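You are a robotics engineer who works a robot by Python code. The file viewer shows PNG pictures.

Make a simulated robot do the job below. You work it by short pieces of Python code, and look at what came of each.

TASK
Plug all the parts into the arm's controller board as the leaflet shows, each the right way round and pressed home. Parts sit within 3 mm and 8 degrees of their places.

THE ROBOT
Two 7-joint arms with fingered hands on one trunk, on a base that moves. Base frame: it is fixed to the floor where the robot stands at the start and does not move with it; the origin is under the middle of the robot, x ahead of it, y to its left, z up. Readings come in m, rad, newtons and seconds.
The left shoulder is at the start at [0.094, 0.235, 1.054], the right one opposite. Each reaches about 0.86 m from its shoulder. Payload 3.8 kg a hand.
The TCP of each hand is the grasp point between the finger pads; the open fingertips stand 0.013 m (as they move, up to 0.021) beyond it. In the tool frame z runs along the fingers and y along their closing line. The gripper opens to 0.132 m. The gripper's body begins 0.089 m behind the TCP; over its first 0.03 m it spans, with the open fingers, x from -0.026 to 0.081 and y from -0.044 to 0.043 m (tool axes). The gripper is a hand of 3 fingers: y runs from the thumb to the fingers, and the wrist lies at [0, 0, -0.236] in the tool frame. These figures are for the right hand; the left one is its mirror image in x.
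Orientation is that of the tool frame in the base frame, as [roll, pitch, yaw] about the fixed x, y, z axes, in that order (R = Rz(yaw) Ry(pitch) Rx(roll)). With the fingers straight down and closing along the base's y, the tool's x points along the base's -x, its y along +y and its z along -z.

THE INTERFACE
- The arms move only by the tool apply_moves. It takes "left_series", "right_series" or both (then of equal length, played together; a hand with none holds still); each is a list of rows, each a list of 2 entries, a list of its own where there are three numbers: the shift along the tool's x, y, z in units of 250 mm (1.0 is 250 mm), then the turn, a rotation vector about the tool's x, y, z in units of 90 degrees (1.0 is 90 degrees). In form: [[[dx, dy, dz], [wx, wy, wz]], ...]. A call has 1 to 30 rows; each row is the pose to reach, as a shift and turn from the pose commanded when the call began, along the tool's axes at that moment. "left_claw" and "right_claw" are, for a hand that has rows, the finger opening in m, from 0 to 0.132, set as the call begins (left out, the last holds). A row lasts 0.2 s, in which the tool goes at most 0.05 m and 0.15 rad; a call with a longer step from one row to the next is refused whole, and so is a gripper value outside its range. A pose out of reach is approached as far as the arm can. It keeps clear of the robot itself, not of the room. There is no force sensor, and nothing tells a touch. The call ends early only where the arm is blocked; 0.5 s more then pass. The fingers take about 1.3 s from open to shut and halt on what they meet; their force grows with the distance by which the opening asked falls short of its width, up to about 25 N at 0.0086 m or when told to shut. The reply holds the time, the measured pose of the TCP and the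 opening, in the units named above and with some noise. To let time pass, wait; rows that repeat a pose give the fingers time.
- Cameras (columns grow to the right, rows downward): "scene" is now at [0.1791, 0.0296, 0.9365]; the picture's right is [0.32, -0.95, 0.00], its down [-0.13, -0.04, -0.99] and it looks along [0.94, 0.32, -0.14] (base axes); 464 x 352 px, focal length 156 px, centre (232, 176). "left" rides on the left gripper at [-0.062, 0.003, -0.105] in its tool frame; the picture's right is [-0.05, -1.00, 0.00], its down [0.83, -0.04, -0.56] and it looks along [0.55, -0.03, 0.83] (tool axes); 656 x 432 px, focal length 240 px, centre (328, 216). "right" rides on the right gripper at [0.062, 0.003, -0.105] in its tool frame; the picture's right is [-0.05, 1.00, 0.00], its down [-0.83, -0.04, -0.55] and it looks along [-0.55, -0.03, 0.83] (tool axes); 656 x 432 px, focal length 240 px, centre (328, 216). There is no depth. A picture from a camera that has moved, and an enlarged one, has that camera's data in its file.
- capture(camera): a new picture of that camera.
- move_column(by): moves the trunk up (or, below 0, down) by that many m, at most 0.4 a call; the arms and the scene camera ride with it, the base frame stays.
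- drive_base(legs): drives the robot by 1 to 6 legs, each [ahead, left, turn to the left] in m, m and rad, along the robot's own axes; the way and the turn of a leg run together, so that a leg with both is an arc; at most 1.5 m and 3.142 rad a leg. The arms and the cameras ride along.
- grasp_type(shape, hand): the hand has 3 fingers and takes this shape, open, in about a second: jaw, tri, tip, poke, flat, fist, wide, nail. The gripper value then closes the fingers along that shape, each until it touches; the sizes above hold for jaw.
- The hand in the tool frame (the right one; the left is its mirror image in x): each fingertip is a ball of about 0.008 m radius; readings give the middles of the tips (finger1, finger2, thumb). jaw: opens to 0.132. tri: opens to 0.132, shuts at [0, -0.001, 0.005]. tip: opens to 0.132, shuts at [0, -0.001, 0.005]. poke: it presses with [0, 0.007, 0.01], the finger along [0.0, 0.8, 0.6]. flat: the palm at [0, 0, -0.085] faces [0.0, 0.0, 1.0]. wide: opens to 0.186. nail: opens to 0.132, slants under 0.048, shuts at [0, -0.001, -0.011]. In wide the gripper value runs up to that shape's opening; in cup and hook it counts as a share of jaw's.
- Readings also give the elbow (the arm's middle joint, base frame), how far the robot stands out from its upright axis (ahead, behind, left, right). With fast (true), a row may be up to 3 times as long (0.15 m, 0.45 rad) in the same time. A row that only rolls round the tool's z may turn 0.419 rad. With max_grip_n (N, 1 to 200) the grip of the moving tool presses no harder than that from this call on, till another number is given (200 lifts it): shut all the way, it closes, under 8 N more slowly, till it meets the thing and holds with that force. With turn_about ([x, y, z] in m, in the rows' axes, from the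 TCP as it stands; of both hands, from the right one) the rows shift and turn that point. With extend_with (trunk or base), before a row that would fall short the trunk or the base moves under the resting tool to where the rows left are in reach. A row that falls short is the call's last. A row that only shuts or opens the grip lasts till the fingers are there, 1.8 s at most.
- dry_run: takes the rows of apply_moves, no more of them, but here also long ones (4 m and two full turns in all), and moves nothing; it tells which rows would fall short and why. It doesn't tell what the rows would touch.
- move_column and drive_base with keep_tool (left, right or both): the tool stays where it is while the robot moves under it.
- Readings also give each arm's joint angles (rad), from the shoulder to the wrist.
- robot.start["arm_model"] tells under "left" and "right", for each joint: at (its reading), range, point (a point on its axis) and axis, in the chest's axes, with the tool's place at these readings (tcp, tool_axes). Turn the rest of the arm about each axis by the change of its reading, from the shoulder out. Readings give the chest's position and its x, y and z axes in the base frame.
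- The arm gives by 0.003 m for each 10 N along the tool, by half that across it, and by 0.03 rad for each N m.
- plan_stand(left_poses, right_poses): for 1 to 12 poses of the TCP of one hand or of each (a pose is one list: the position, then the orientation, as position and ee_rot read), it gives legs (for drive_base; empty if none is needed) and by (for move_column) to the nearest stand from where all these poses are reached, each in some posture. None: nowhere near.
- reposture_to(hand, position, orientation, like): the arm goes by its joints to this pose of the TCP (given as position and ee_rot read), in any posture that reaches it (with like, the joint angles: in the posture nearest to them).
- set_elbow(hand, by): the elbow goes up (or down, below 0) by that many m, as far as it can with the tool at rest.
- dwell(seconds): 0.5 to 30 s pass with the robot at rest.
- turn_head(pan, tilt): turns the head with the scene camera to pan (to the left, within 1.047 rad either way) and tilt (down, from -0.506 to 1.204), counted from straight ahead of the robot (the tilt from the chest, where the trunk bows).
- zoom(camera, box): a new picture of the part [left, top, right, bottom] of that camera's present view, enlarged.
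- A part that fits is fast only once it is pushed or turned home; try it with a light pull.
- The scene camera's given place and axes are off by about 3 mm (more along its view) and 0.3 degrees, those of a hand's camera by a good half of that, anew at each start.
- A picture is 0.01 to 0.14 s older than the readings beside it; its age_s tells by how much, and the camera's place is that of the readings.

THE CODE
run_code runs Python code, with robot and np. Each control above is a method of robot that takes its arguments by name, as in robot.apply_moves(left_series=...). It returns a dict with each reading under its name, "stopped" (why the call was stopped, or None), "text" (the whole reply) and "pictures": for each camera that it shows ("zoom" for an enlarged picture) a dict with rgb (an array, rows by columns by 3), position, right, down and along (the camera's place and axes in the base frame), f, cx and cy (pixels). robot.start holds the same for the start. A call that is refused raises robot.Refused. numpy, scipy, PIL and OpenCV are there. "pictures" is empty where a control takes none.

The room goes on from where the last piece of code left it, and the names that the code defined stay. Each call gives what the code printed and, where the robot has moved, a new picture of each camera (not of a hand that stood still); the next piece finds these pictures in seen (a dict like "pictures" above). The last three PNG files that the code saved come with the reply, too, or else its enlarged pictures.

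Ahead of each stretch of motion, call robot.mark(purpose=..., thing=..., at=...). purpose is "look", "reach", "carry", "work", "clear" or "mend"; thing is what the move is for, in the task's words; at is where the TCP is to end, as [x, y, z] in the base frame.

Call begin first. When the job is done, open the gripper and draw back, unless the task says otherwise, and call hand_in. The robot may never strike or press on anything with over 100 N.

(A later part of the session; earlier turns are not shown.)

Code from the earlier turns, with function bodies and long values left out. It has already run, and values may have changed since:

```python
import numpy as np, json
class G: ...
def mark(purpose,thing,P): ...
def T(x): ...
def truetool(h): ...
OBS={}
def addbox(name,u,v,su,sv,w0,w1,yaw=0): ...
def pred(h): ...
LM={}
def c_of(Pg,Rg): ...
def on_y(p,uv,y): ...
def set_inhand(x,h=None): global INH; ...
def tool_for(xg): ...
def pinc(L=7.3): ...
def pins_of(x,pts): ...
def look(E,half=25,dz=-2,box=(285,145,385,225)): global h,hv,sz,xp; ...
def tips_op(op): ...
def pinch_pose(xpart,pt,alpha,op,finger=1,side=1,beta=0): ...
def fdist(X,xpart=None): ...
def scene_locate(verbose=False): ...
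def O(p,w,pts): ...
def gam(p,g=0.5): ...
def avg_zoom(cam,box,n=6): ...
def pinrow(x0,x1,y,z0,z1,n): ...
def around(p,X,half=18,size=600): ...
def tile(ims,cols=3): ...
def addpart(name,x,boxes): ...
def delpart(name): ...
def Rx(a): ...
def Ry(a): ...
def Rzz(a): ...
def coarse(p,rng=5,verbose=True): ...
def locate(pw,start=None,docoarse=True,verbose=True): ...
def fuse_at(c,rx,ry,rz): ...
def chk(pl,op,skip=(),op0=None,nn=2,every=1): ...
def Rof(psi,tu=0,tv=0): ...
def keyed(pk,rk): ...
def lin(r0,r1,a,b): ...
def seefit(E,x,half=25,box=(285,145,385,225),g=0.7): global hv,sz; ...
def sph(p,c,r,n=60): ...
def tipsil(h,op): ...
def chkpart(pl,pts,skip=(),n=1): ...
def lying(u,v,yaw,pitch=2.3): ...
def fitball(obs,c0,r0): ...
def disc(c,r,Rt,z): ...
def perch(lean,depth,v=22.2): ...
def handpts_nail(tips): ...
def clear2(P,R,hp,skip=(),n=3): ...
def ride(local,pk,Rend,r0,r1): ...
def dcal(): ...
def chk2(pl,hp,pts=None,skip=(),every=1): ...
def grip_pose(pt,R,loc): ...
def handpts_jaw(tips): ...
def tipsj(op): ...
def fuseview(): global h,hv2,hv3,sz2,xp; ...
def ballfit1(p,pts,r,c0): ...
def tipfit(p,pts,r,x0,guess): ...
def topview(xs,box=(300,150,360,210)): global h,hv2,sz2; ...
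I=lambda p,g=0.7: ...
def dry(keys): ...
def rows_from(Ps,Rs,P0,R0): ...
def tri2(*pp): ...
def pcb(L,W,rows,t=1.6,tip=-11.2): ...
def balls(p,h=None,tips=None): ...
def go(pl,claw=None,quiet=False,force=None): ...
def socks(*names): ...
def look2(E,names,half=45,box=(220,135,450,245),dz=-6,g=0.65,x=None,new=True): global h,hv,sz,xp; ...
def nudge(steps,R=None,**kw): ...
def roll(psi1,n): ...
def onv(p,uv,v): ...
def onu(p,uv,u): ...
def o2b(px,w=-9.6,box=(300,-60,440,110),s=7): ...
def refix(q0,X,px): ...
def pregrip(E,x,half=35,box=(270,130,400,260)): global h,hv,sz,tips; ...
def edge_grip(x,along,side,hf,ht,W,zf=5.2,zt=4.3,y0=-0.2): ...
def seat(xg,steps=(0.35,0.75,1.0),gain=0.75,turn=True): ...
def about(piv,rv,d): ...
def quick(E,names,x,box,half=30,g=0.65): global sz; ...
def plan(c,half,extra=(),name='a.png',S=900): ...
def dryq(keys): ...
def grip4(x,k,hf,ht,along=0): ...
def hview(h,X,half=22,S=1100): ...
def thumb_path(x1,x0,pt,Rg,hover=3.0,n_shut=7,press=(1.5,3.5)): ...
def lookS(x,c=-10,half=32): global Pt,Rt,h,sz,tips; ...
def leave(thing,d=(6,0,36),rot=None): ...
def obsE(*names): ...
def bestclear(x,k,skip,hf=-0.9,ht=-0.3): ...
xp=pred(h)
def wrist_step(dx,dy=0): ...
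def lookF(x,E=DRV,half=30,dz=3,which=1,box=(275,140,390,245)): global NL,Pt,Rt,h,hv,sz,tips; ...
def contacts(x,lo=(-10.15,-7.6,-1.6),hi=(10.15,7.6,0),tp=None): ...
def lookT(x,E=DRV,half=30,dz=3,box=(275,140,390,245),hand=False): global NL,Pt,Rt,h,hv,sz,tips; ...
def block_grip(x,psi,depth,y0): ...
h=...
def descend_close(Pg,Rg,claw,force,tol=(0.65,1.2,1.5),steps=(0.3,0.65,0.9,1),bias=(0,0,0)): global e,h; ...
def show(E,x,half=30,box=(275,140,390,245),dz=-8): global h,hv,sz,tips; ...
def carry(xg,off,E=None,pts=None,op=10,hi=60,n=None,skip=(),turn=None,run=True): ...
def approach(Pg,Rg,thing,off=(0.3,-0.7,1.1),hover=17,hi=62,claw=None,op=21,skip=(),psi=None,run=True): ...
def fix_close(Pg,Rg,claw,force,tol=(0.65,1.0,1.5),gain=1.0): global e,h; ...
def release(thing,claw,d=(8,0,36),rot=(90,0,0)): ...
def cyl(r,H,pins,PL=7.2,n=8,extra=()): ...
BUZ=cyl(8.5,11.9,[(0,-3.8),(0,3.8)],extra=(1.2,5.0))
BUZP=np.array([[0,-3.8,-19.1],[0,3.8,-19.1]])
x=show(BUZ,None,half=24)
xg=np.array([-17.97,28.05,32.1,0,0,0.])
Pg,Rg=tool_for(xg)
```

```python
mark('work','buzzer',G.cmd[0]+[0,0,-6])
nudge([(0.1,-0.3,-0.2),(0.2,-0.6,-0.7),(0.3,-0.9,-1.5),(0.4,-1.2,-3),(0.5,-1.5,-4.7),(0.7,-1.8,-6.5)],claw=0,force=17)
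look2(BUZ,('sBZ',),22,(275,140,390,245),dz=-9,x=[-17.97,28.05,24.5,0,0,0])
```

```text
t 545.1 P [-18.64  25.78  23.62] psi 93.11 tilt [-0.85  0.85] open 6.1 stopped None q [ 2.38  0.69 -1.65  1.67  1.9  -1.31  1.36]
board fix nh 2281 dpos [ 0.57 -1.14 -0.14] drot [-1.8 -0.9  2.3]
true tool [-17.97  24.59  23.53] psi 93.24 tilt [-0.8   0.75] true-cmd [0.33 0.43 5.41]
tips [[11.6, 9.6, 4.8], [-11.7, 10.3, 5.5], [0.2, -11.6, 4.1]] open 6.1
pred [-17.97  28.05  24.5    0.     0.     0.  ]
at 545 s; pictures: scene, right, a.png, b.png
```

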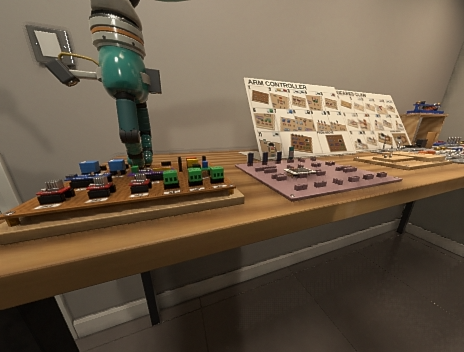

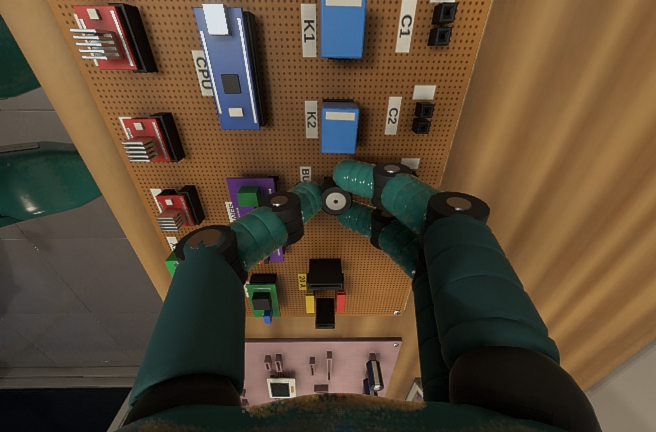

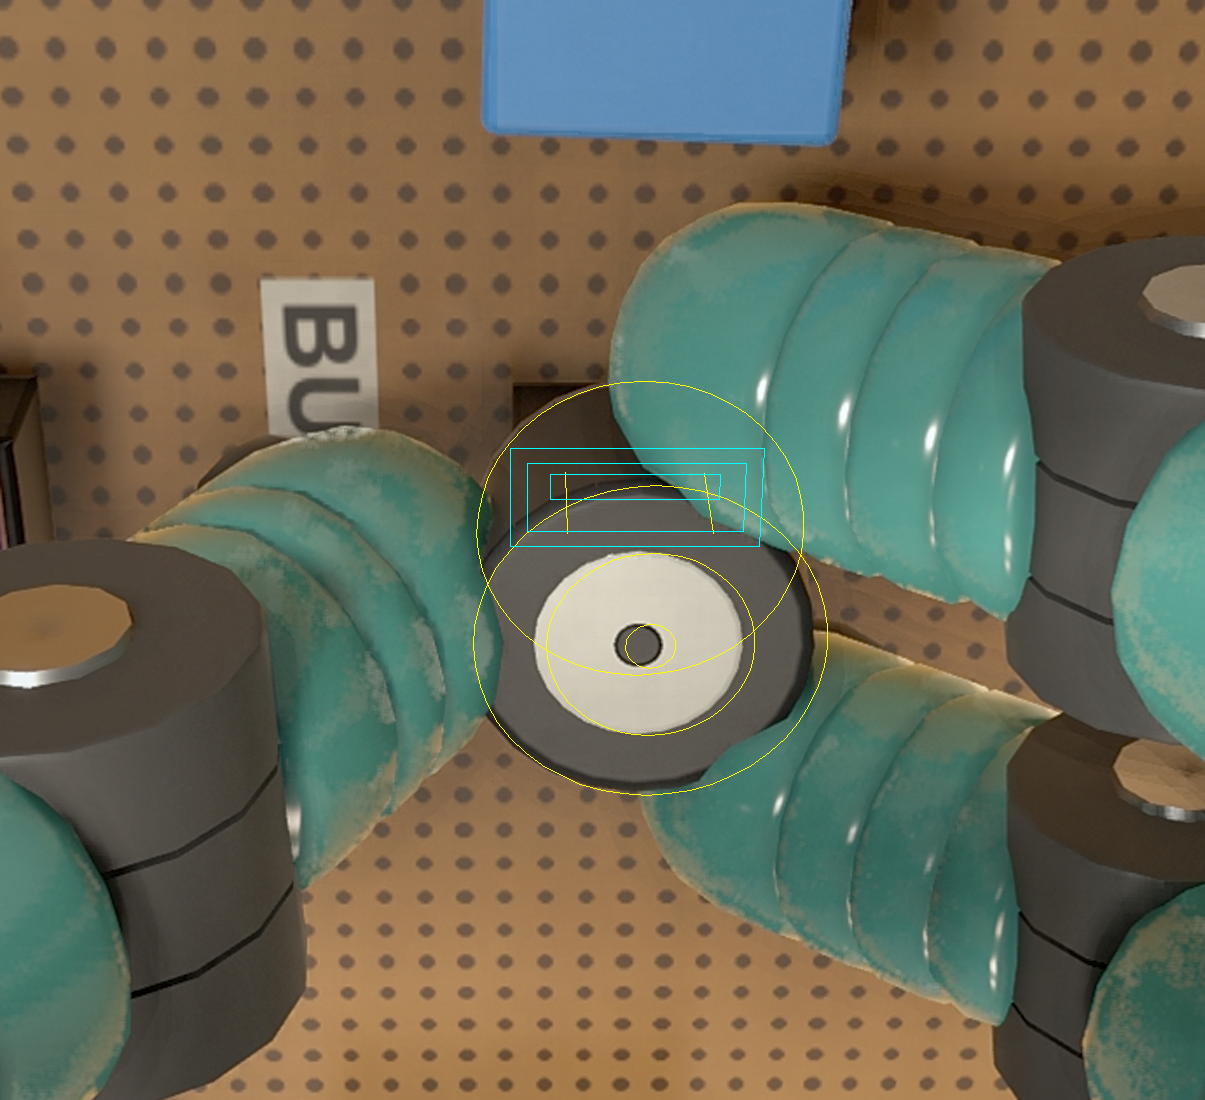

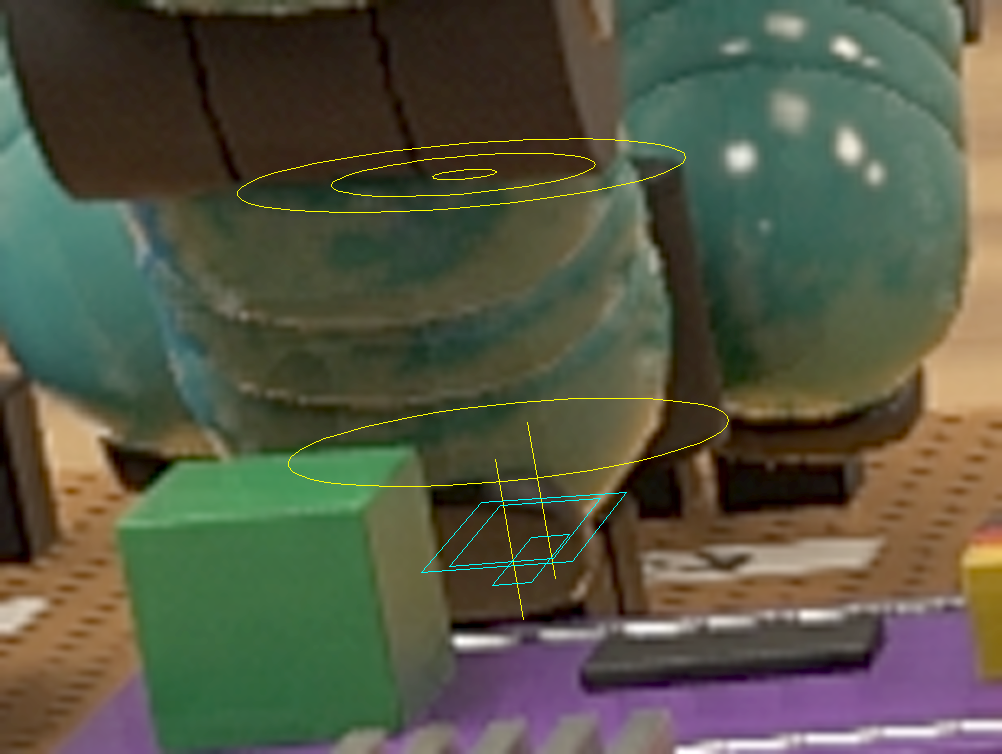

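```python
nudge([(0,0.3,-0.4),(0.1,0.4,-1.6),(0.2,0.4,-3.3),(0.3,0.3,-5.1),(0.5,0.2,-6.8),(0.6,0.1,-8)],claw=0,force=21)
look2(BUZ,('sBZ',),22,(275,140,390,245),dz=-6,x=[-17.97,28.05,20.4,0,0,0])
```

```text
t 546.4 P [-18.83  27.47  18.72] psi 93.11 tilt [-0.85  0.91] open 6.3 stopped None q [ 2.39  0.69 -1.67  1.67  1.9  -1.29  1.36]
board fix nh 2275 dpos [ 0.76 -2.85  0.35] drot [-0.9 -0.4  2.5]
true tool [-18.03  24.67  19.09] psi 93.25 tilt [-0.83  0.85] true-cmd [-0.32  0.41  8.97]
tips [[11.3, 9.2, 4.5], [-11.7, 10.3, 5.5], [0.2, -11.6, 4.1]] open 6.3
pred [-17.97  28.05  20.4    0.     0.     0.  ]
at 546 s; pictures: scene, right, a.png, b.png
```

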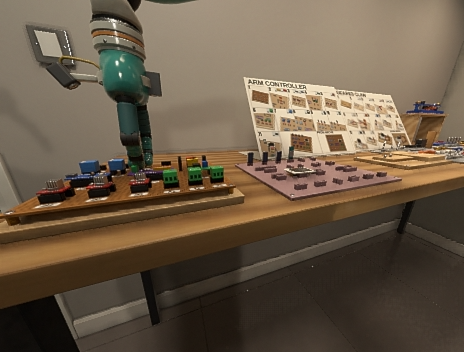

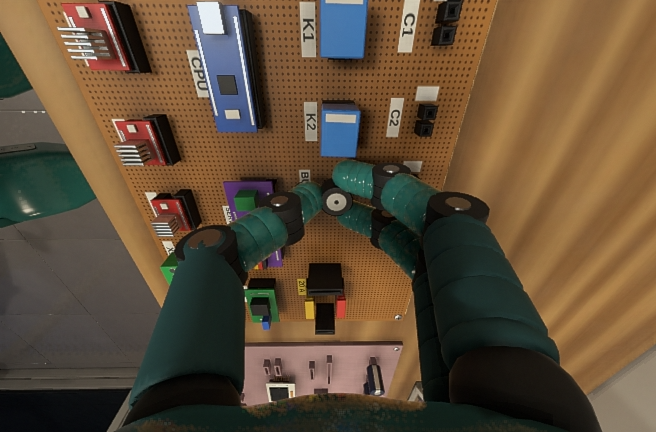

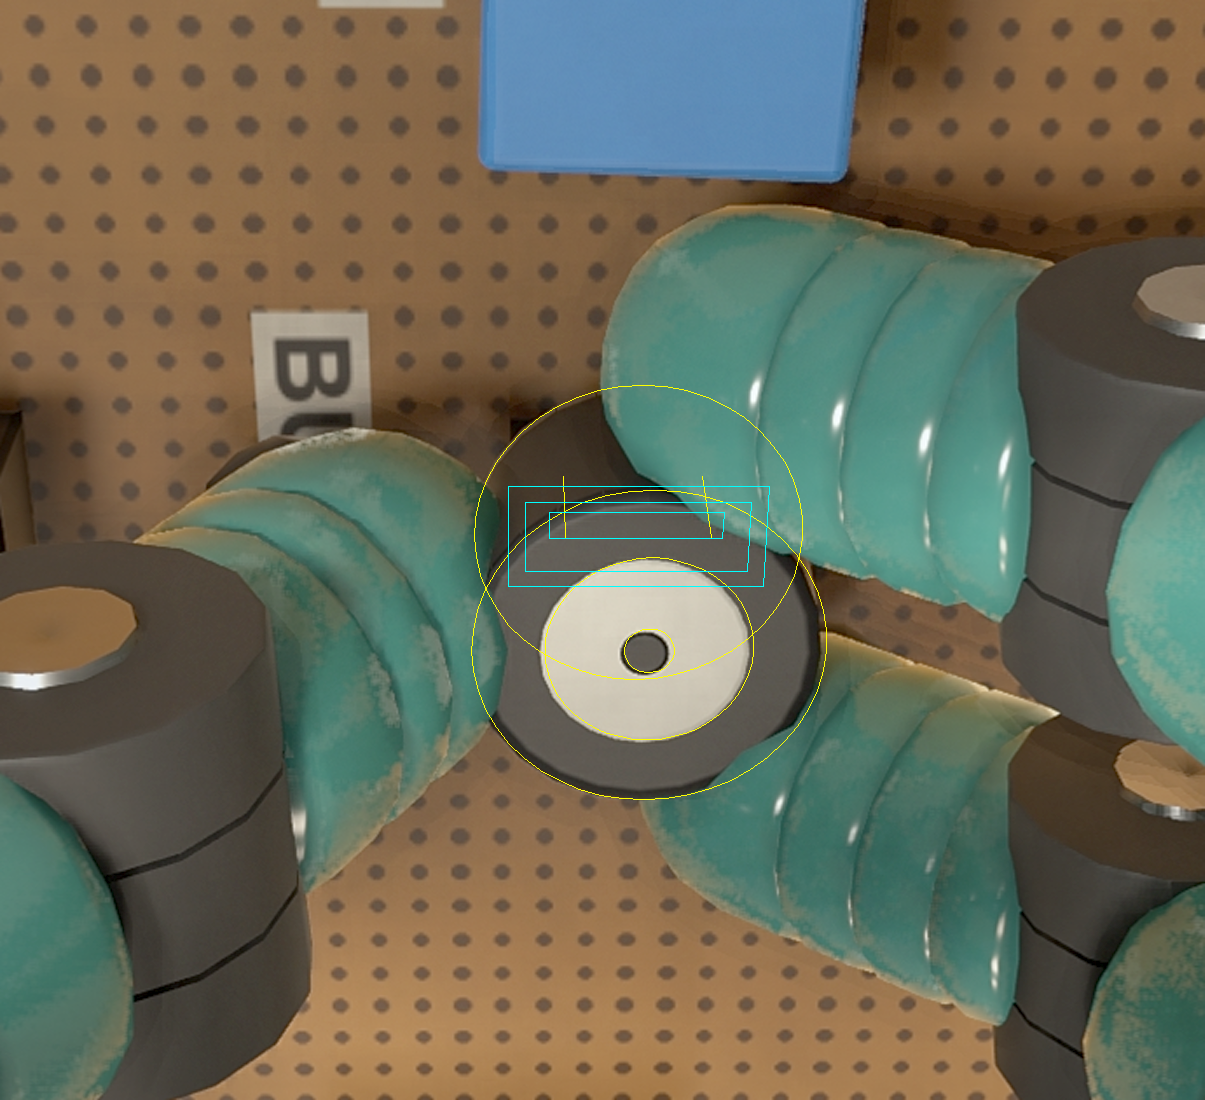

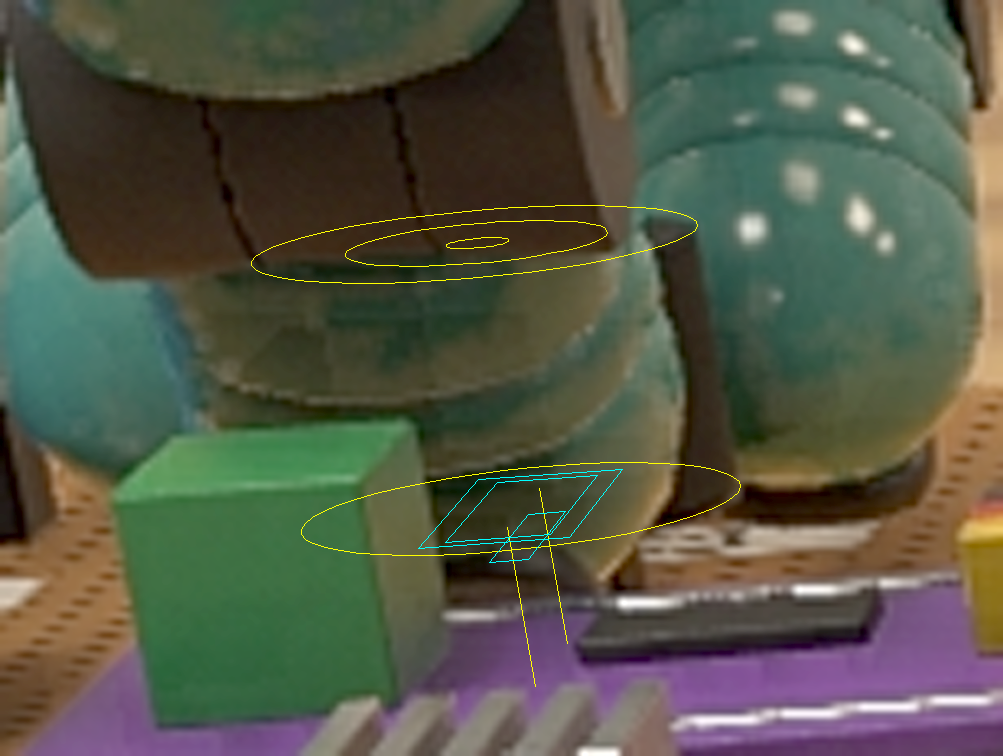

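```python
nudge([(-0.3,0.3,3),(-0.7,0.6,6.2),(-1.0,0.8,8.6)])
look2(BUZ,('sBZ',),22,(275,140,390,245),dz=-6,x=[-17.97,28.05,20.4,0,0,0])
Pt,Rt=truetool(h)
for op in (14,17,20): print(op,clear2(Pt,Rt,handpts_jaw(tipsj(op)),n=3))
```

```text
t 547.3 P [-18.54  26.4   19.92] psi 93.23 tilt [-0.72  0.57] open 6.1 stopped None q [ 2.39  0.68 -1.67  1.67  1.91 -1.3   1.35]
board fix nh 2266 dpos [ 0.45 -1.58  0.14] drot [-0.9 -1.7  1.4]
true tool [-17.91  24.81  20.15] psi 93.31 tilt [-0.62  0.51] true-cmd [ 0.79 -0.25  1.43]
tips [[12.2, 8.7, 5.1], [-11.7, 10.3, 5.5], [0.2, -11.6, 4.1]] open 6.1
pred [-17.97  28.05  20.4    0.     0.     0.  ]
14 [(4.1, 'sBZ', 'f2'), (4.8, 'K2', 'f1'), (4.8, 'pur.1', 'thd')]
17 [(3.7, 'pur.0', 'thn'), (4.1, 'pur.1', 'thd'), (4.7, 'sSVa', 'thn')]
20 [(2.1, 'pur.0', 'thn'), (3.5, 'pur.1', 'thd'), (3.5, 'sSVa', 'thn')]
at 547 s; pictures: scene, a.png, b.png
```

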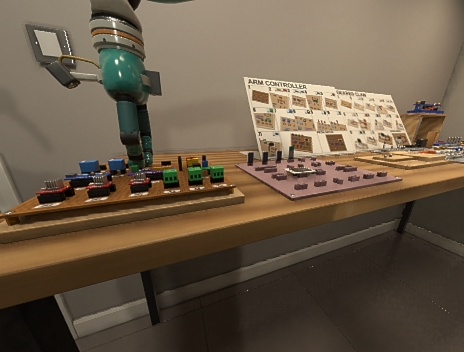

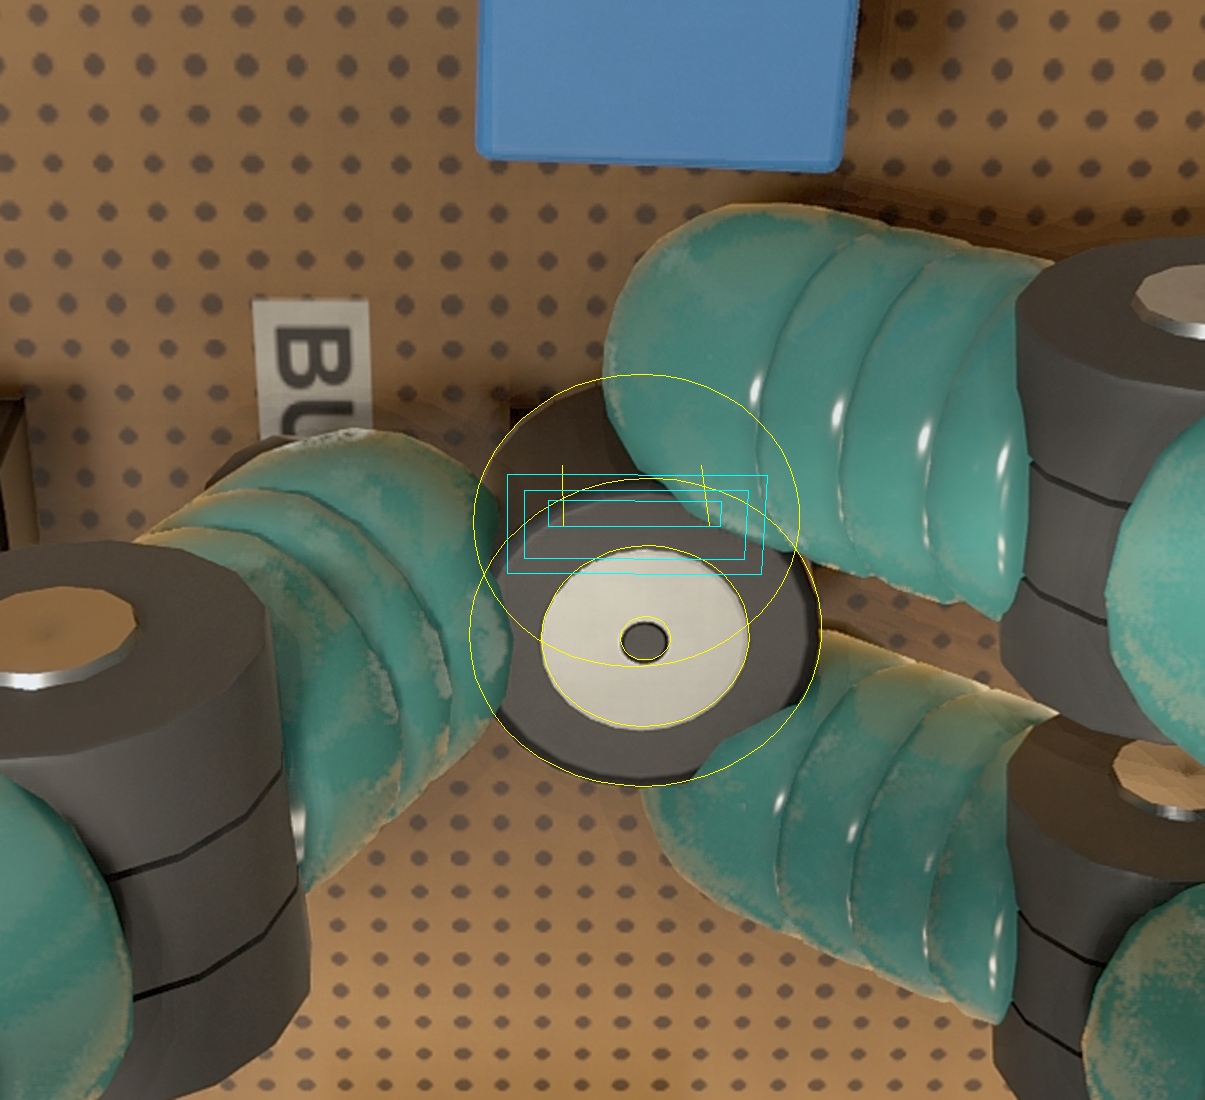

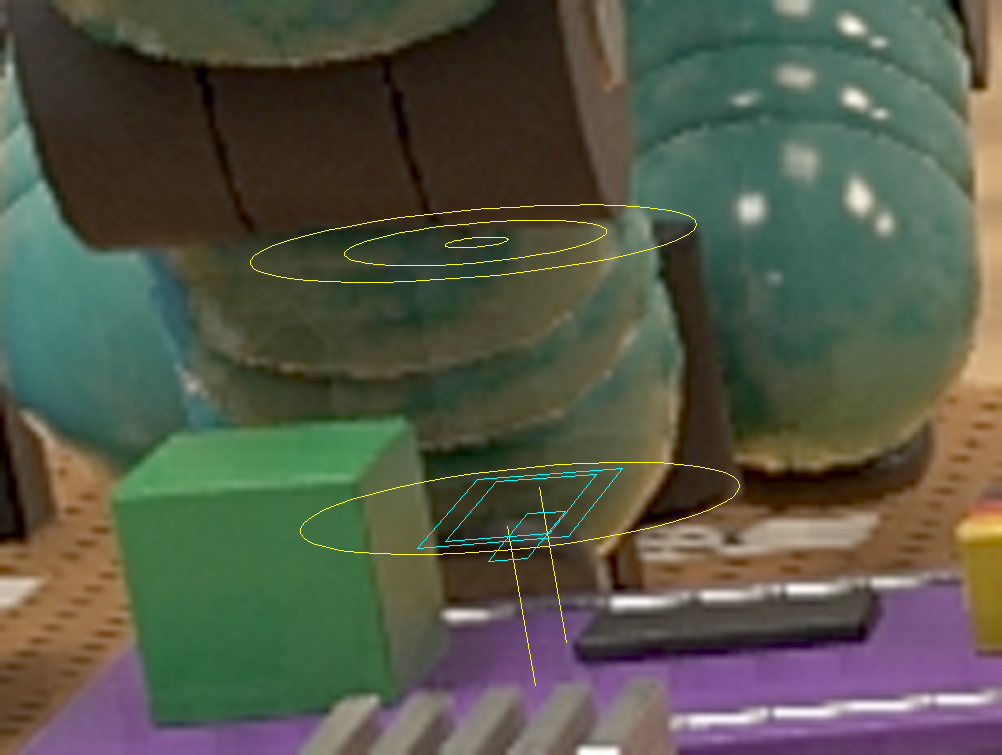

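```python
release('buzzer',17,d=(7,3,40))
addbox('BZ',-18,28,17,17,8.5,20.5)
look2(BUZ,('sBZ',),26,(275,100,390,205),dz=-6,x=[-17.97,28.05,20.4,0,0,0])
print([k for k in robot.start.keys()])
```

```text
rows 5 max step 17.2 mm 0.029 rad
t 549.6 P [-10.2   29.78  59.82] psi 90.14 tilt [-0.52 -0.09] open 16.4 stopped None q [ 2.44  0.72 -1.62  1.64  1.97 -1.38  1.36]
board fix nh 2478 dpos [-0.58 -1.7   1.37] drot [ 0.6 -0.   0.5]
true tool [-10.78  28.17  61.18] psi 90.17 tilt [-0.51 -0.06] true-cmd [0.93 0.11 2.46]
tips [[11.2, 16.2, 4.8], [-11.6, 15.7, 5.4], [-0.6, -17.9, 4.2]] open 16.4
pred [-17.97  28.05  20.4    0.     0.     0.  ]
['stopped', 'text', 'time_s', 'left_position', 'left_ee_rot', 'left_opening', 'left_shape', 'left_fingertips', 'left_joint angles', 'left_elbow', 'right_position', 'right_ee_rot', 'right_opening', 'right_shape', 'right_fingertips', 'right_joint angles', 'right_elbow', 'trunk travel left (down, up)', 'robot x, y, heading', 'stands out', 'chest position', 'chest axes', 'head pan, tilt', 'pictures', 'arm_model']
at 550 s; pictures: scene, right, a.png, b.png
```

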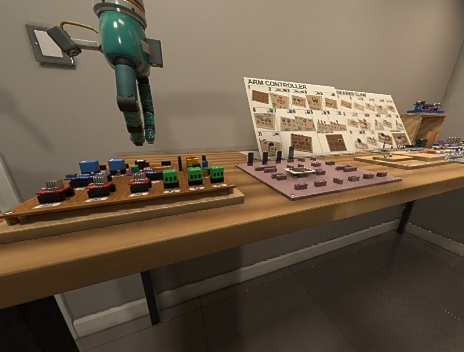

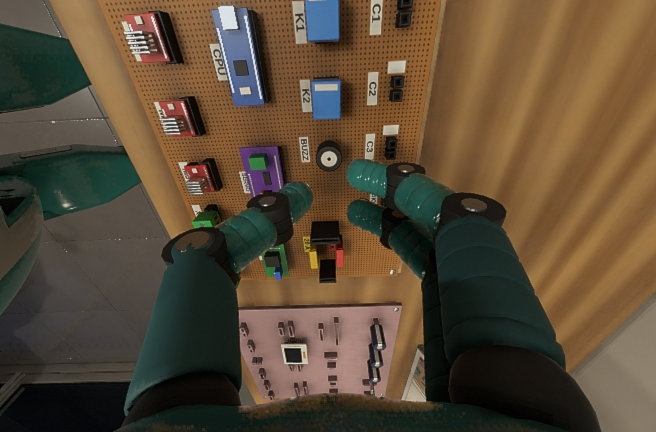

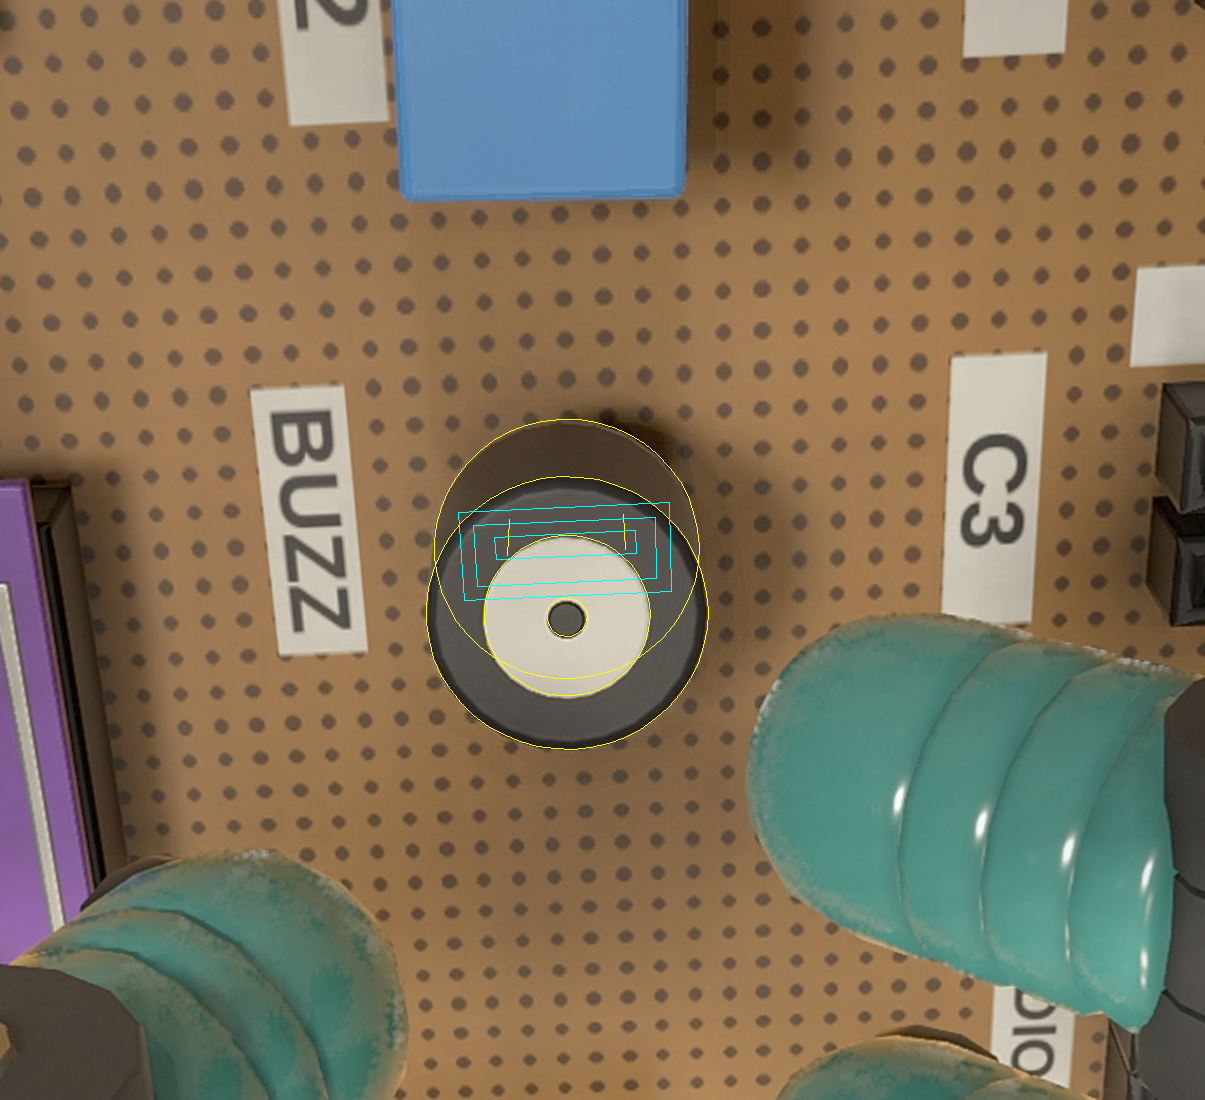

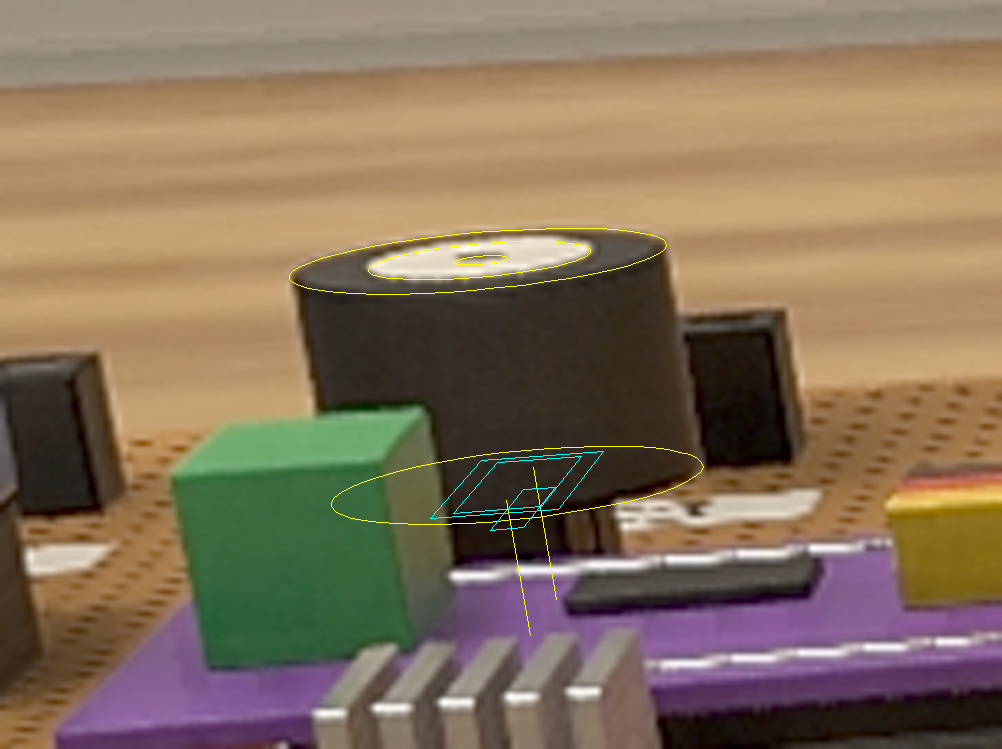

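```python
CAP=cyl(6.5,25.1,[(-3.8,0),(3.8,0)],extra=(4.5,));CAPP=np.array([[-3.8,0,-32.3],[3.8,0,-32.3]])
def diag_grip(x,psi,depth,x0,y0):
    t,R=T(x);Rg=R@Rof(psi,0,0);return t+R@np.array([0,0,-depth])-Rg@np.array([x0,y0,4.7]),Rg
xC=np.array([214.55,77.3,15.55,0,0,0.]);Pg,Rg=diag_grip(xC,90,6,6.1,0.6);print(Pg)
print(clear2(Pg,Rg,handpts_jaw(tipsj(18)),skip=('cap0',),n=4))
pl=approach(Pg,Rg,'capacitor',off=(0.5,-0.7,1.0),hover=19,claw=19,op=18,hi=66)
pregrip(CAP,xC,half=30,box=(275,115,390,220))
```

```text
[220.65  76.7   14.25]
[(12.5, 'cap1', 'f2'), (17.6, 'tray', 'f1n'), (25.0, 'h1', 'thn'), (42.0, 'h2', 'thd')]
rows 10 max step 41.5 mm 0.000 rad
0 [ 2.9 31.1 68.2] [(35.1, 'BZ', 'f1n'), (41.6, 'pur.1', 'thn')] 
3 [112.7  54.4  68.5] [(35.4, 'sdispR', 'thn'), (46.6, 'red', 'thn')] 
6 [206.9  74.5  51.6] [(22.8, 'cap0', 'f2n'), (36.5, 'cap1', 'f2n')] 
9 [221.1  77.5  34.7] [(9.9, 'cap0', 'f1'), (17.0, 'cap1', 'f2')] 
every row is in reach
right fingertips at the last pose, as now bent (base frame): [[0.731, 0.203, 0.873], [0.727, 0.179
t 551.9 P [221.18  79.07  32.32] psi 90.08 tilt [-0.23 -0.09] open 18.2 stopped None q [ 2.29  1.26 -1.7   1.78  1.87 -1.38  0.94]
tray fix 6 adj [-0.49 -2.6   0.05 -0.4   1.57  2.11] res {} rms 0.03
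true tool [220.53  76.55  32.27] psi 90.20 tilt [-0.32 -0.12] true-cmd [ 0.38 -0.85  0.02]
open 18.2 [[12.6, 17.3, 5.4], [-11.9, 17.4, 5.2], [0.3, -18.7, 4.6]] 
tips in part frame [[-6.72, 16.49, 11.35], [17.78, 16.68, 11.42], [5.72, -19.46, 12.16]]
at 552 s; pictures: scene, right, a.png, b.png
```

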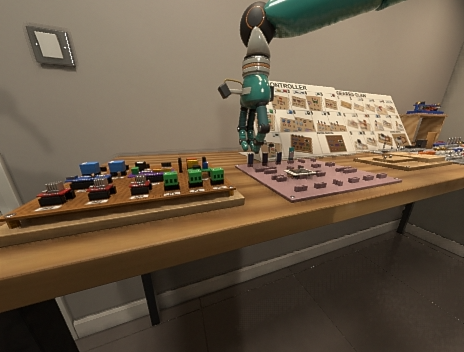

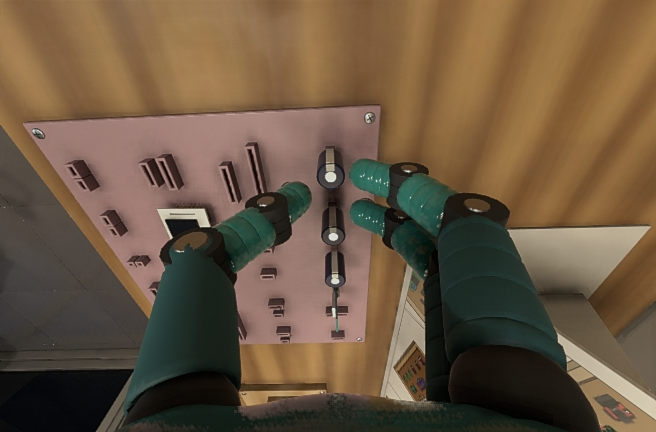

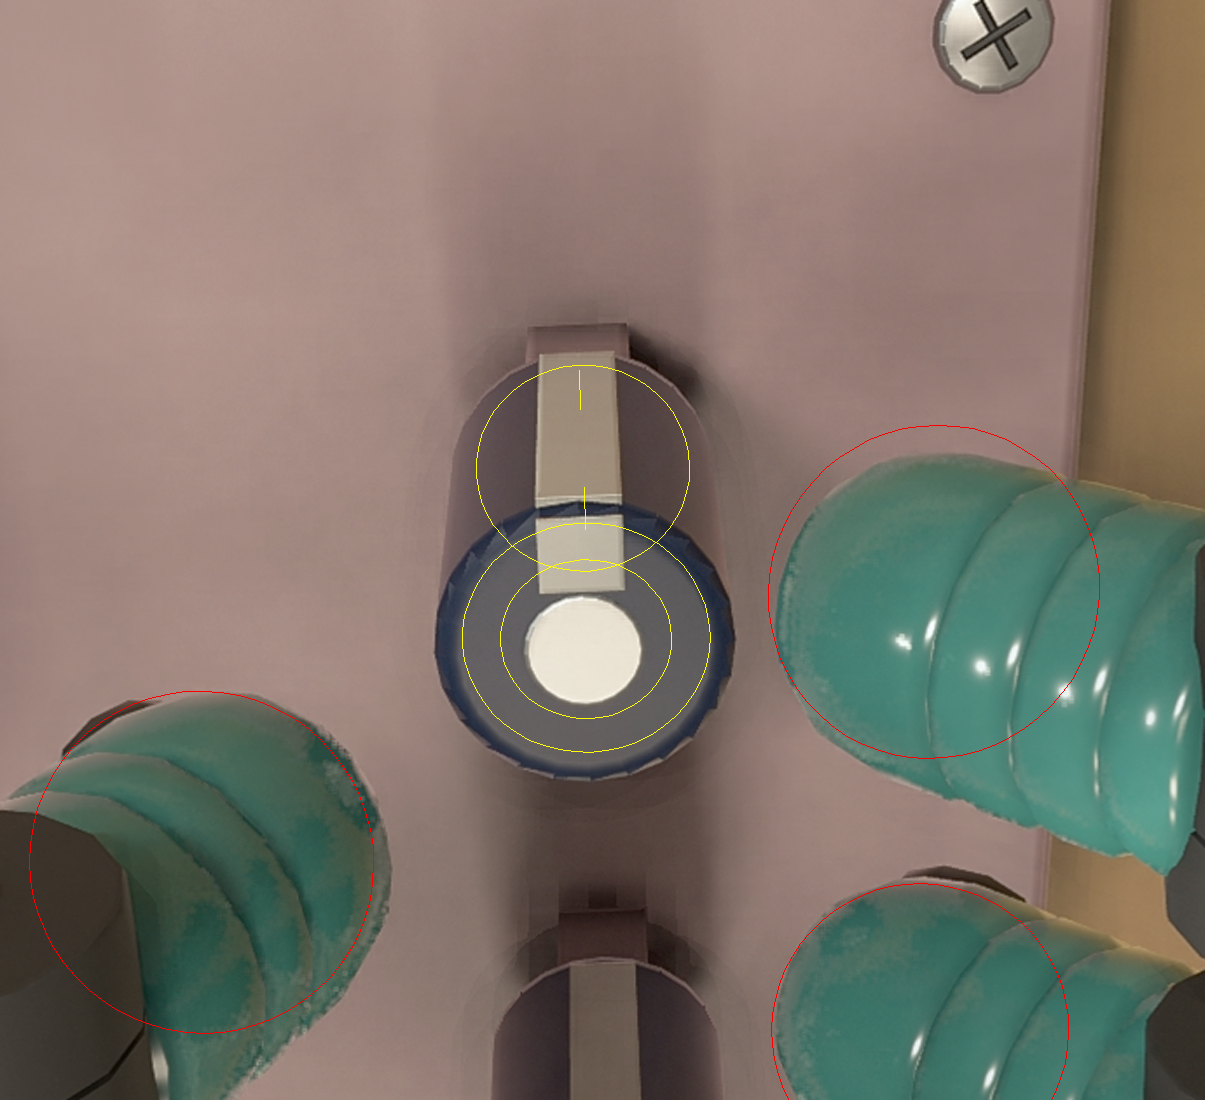

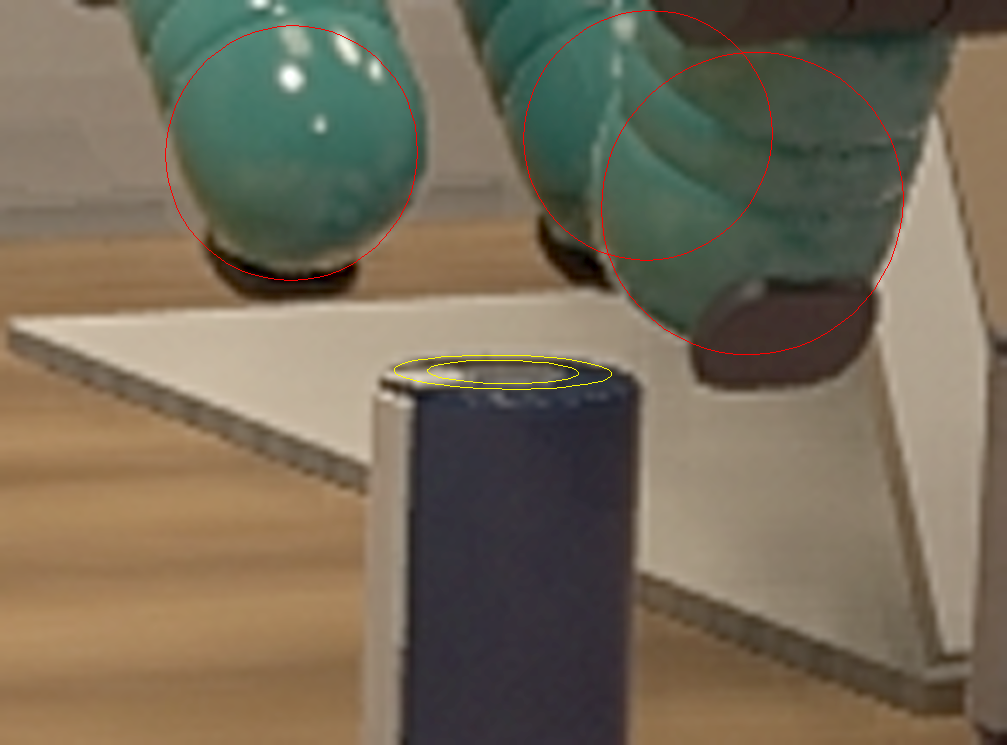

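```python
CAP=cyl(8.0,25.0,[(-3.8,0),(3.8,0)],extra=(6.6,))+[np.array([[-2.4,-2.2,0.1],[-2.4,2.2,0.1],[-8.1,2.2,0],[-8.1,2.2,-25],[-8.1,-2.2,-25],[-8.1,-2.2,0],[-2.4,-2.2,0.1]])];CAPP=np.array([[-3.8,0,-32.2],[3.8,0,-32.2]])
for i,u in enumerate((215,257,299)): addbox('cap%d'%i,u,77.25,16,16,-18.2,15.5)
xC=np.array([214.95,77.25,15.4,0,0,0.]);Pg,Rg=block_grip(xC,90,6,3.0);OBS.pop('cap0')
Pc,Rc=c_of(Pg,Rg);d=Pc-G.cmd[0]+[0.2,0,-0.6];print(d.round(2));mark('reach','capacitor',Pg)
nudge([d*[0.6,0.6,0.05],d*[1,1,0.25],d*[1,1,0.6],d*[1,1,0.88],d],R=Rc)
pregrip(CAP,xC,half=30,box=(275,135,390,240));print('err',((truetool(h)[0]-Pg)@Rg).round(2))
```

```text
[ -5.38  -2.3  -18.77]
t 553.2 P [213.97  74.97  14.02] psi 89.57 tilt [-0.23 -0.03] open 18.2 stopped None q [ 2.26  1.25 -1.71  1.8   1.84 -1.35  0.98]
tray fix 7 adj [ 1.43 -1.22  0.38 -0.73  1.47  1.69] res {} rms 0.03
true tool [215.25  73.78  14.31] psi 89.66 tilt [-0.31 -0.07] true-cmd [ 0.48 -1.32  0.82]
open 18.2 [[12.6, 17.3, 5.4], [-11.9, 17.4, 5.2], [0.3, -18.7, 4.6]] 
tips in part frame [[-12.23, 13.89, -6.45], [12.27, 13.85, -6.38], [-0.13, -22.18, -5.67]]
err [-0.3  -0.47 -0.21]
at 553 s; pictures: scene, right, a.png, b.png
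```

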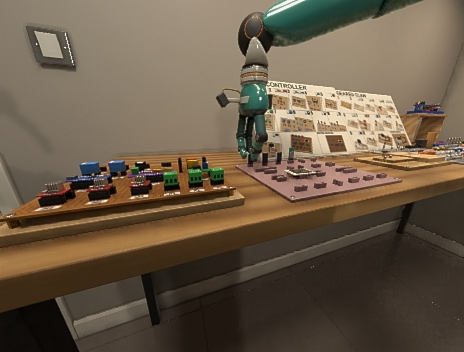

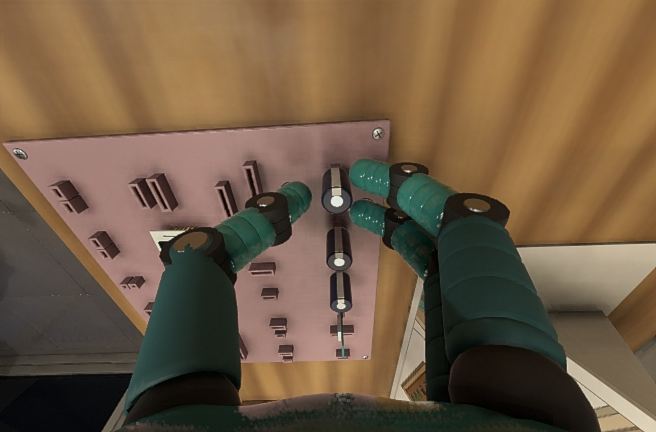

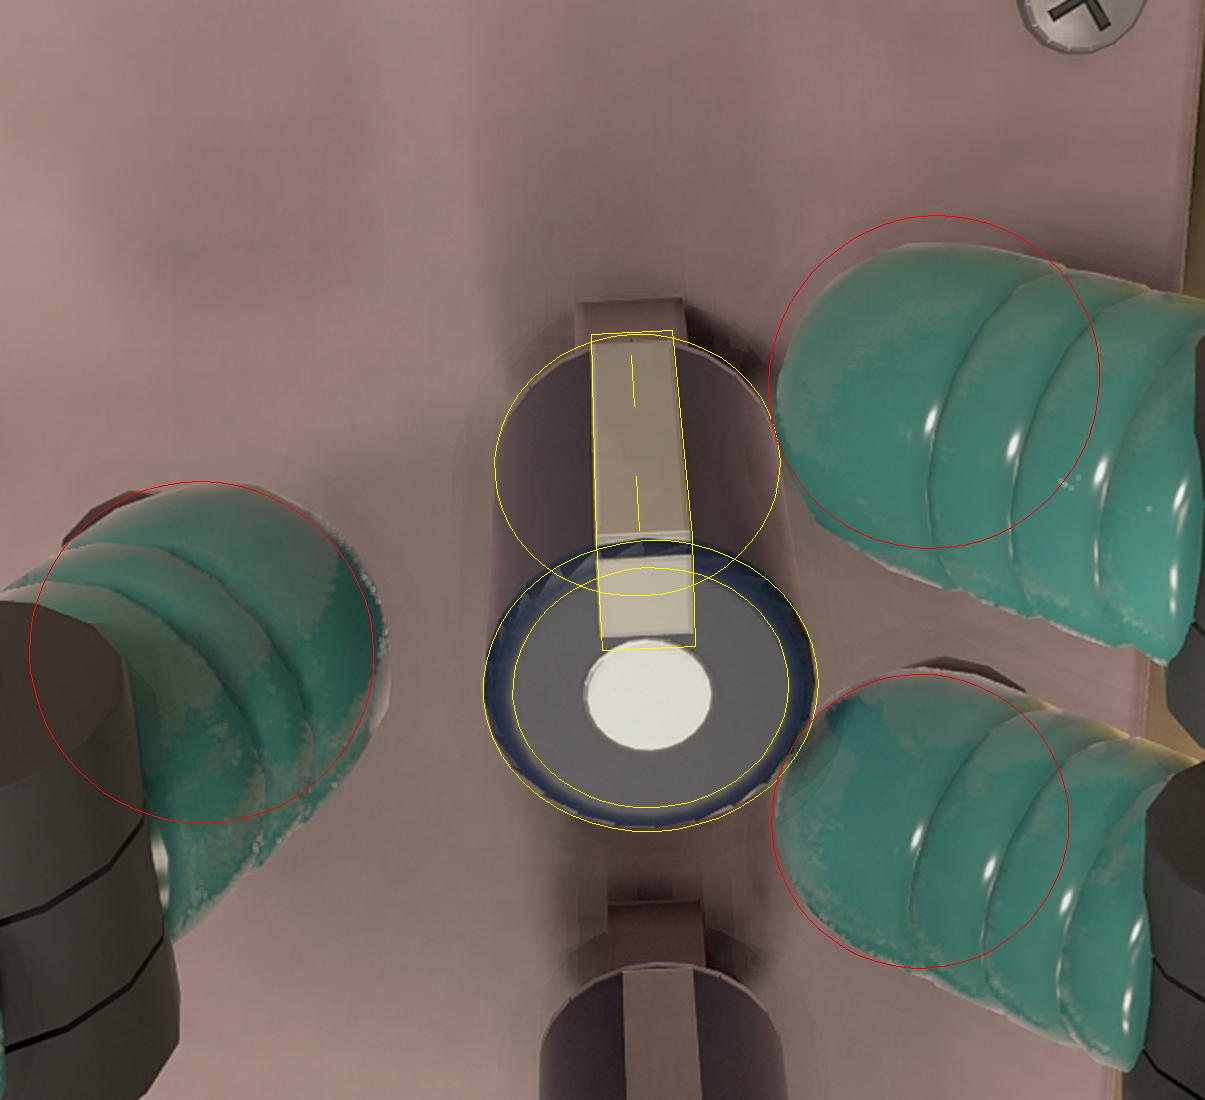

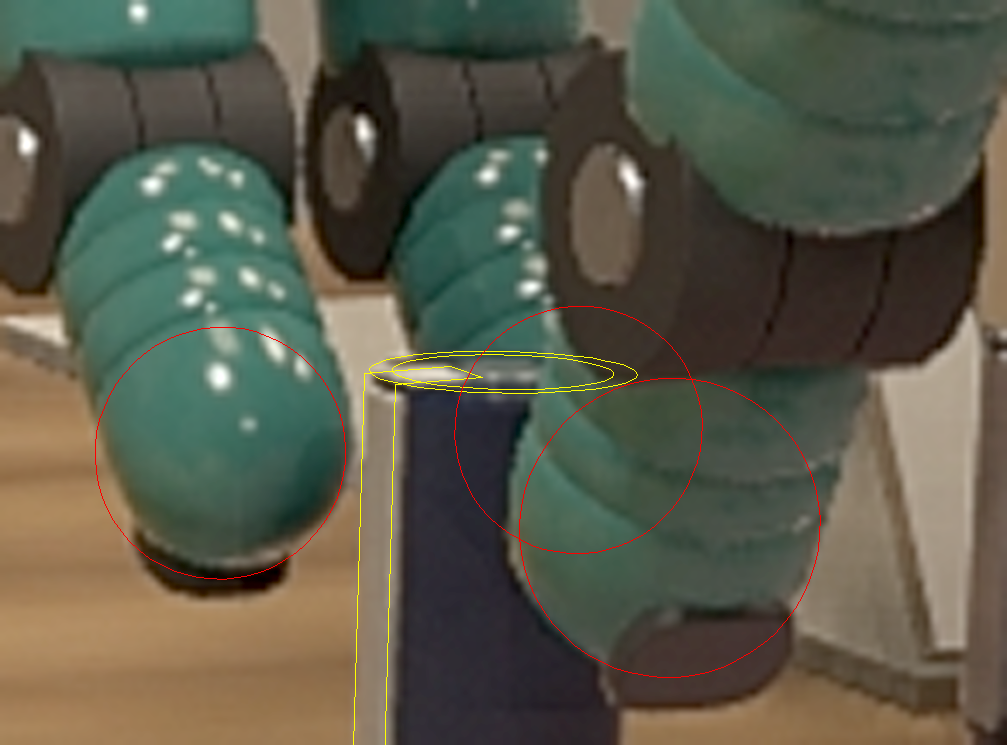

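```python
LM.pop('cap0',None)
nudge([(0,0,0)]*4,claw=0.5,force=6)
pregrip(CAP,xC,half=30,box=(275,135,390,240))
```

```text
t 554.7 P [214.07  74.99  14.22] psi 89.57 tilt [-0.23  0.04] open 5.7 stopped None q [ 2.26  1.25 -1.71  1.8   1.84 -1.35  0.97]
tray fix 5 adj [ 1.47 -1.18  0.53 -1.08  2.19  1.73] res {} rms 0.03
true tool [215.32  73.8   14.61] psi 89.67 tilt [-0.35 -0.03] true-cmd [ 0.54 -1.3   1.13]
open 5.7 [[11.8, 12.1, 4.8], [-12.5, 11.8, 5.6], [0.0, -11.4, 4.0]] 
tips in part frame [[-11.39, 8.72, -5.52], [12.9, 8.27, -6.47], [0.27, -14.85, -4.78]]
at 555 s; pictures: scene, right, a.png, b.png
```

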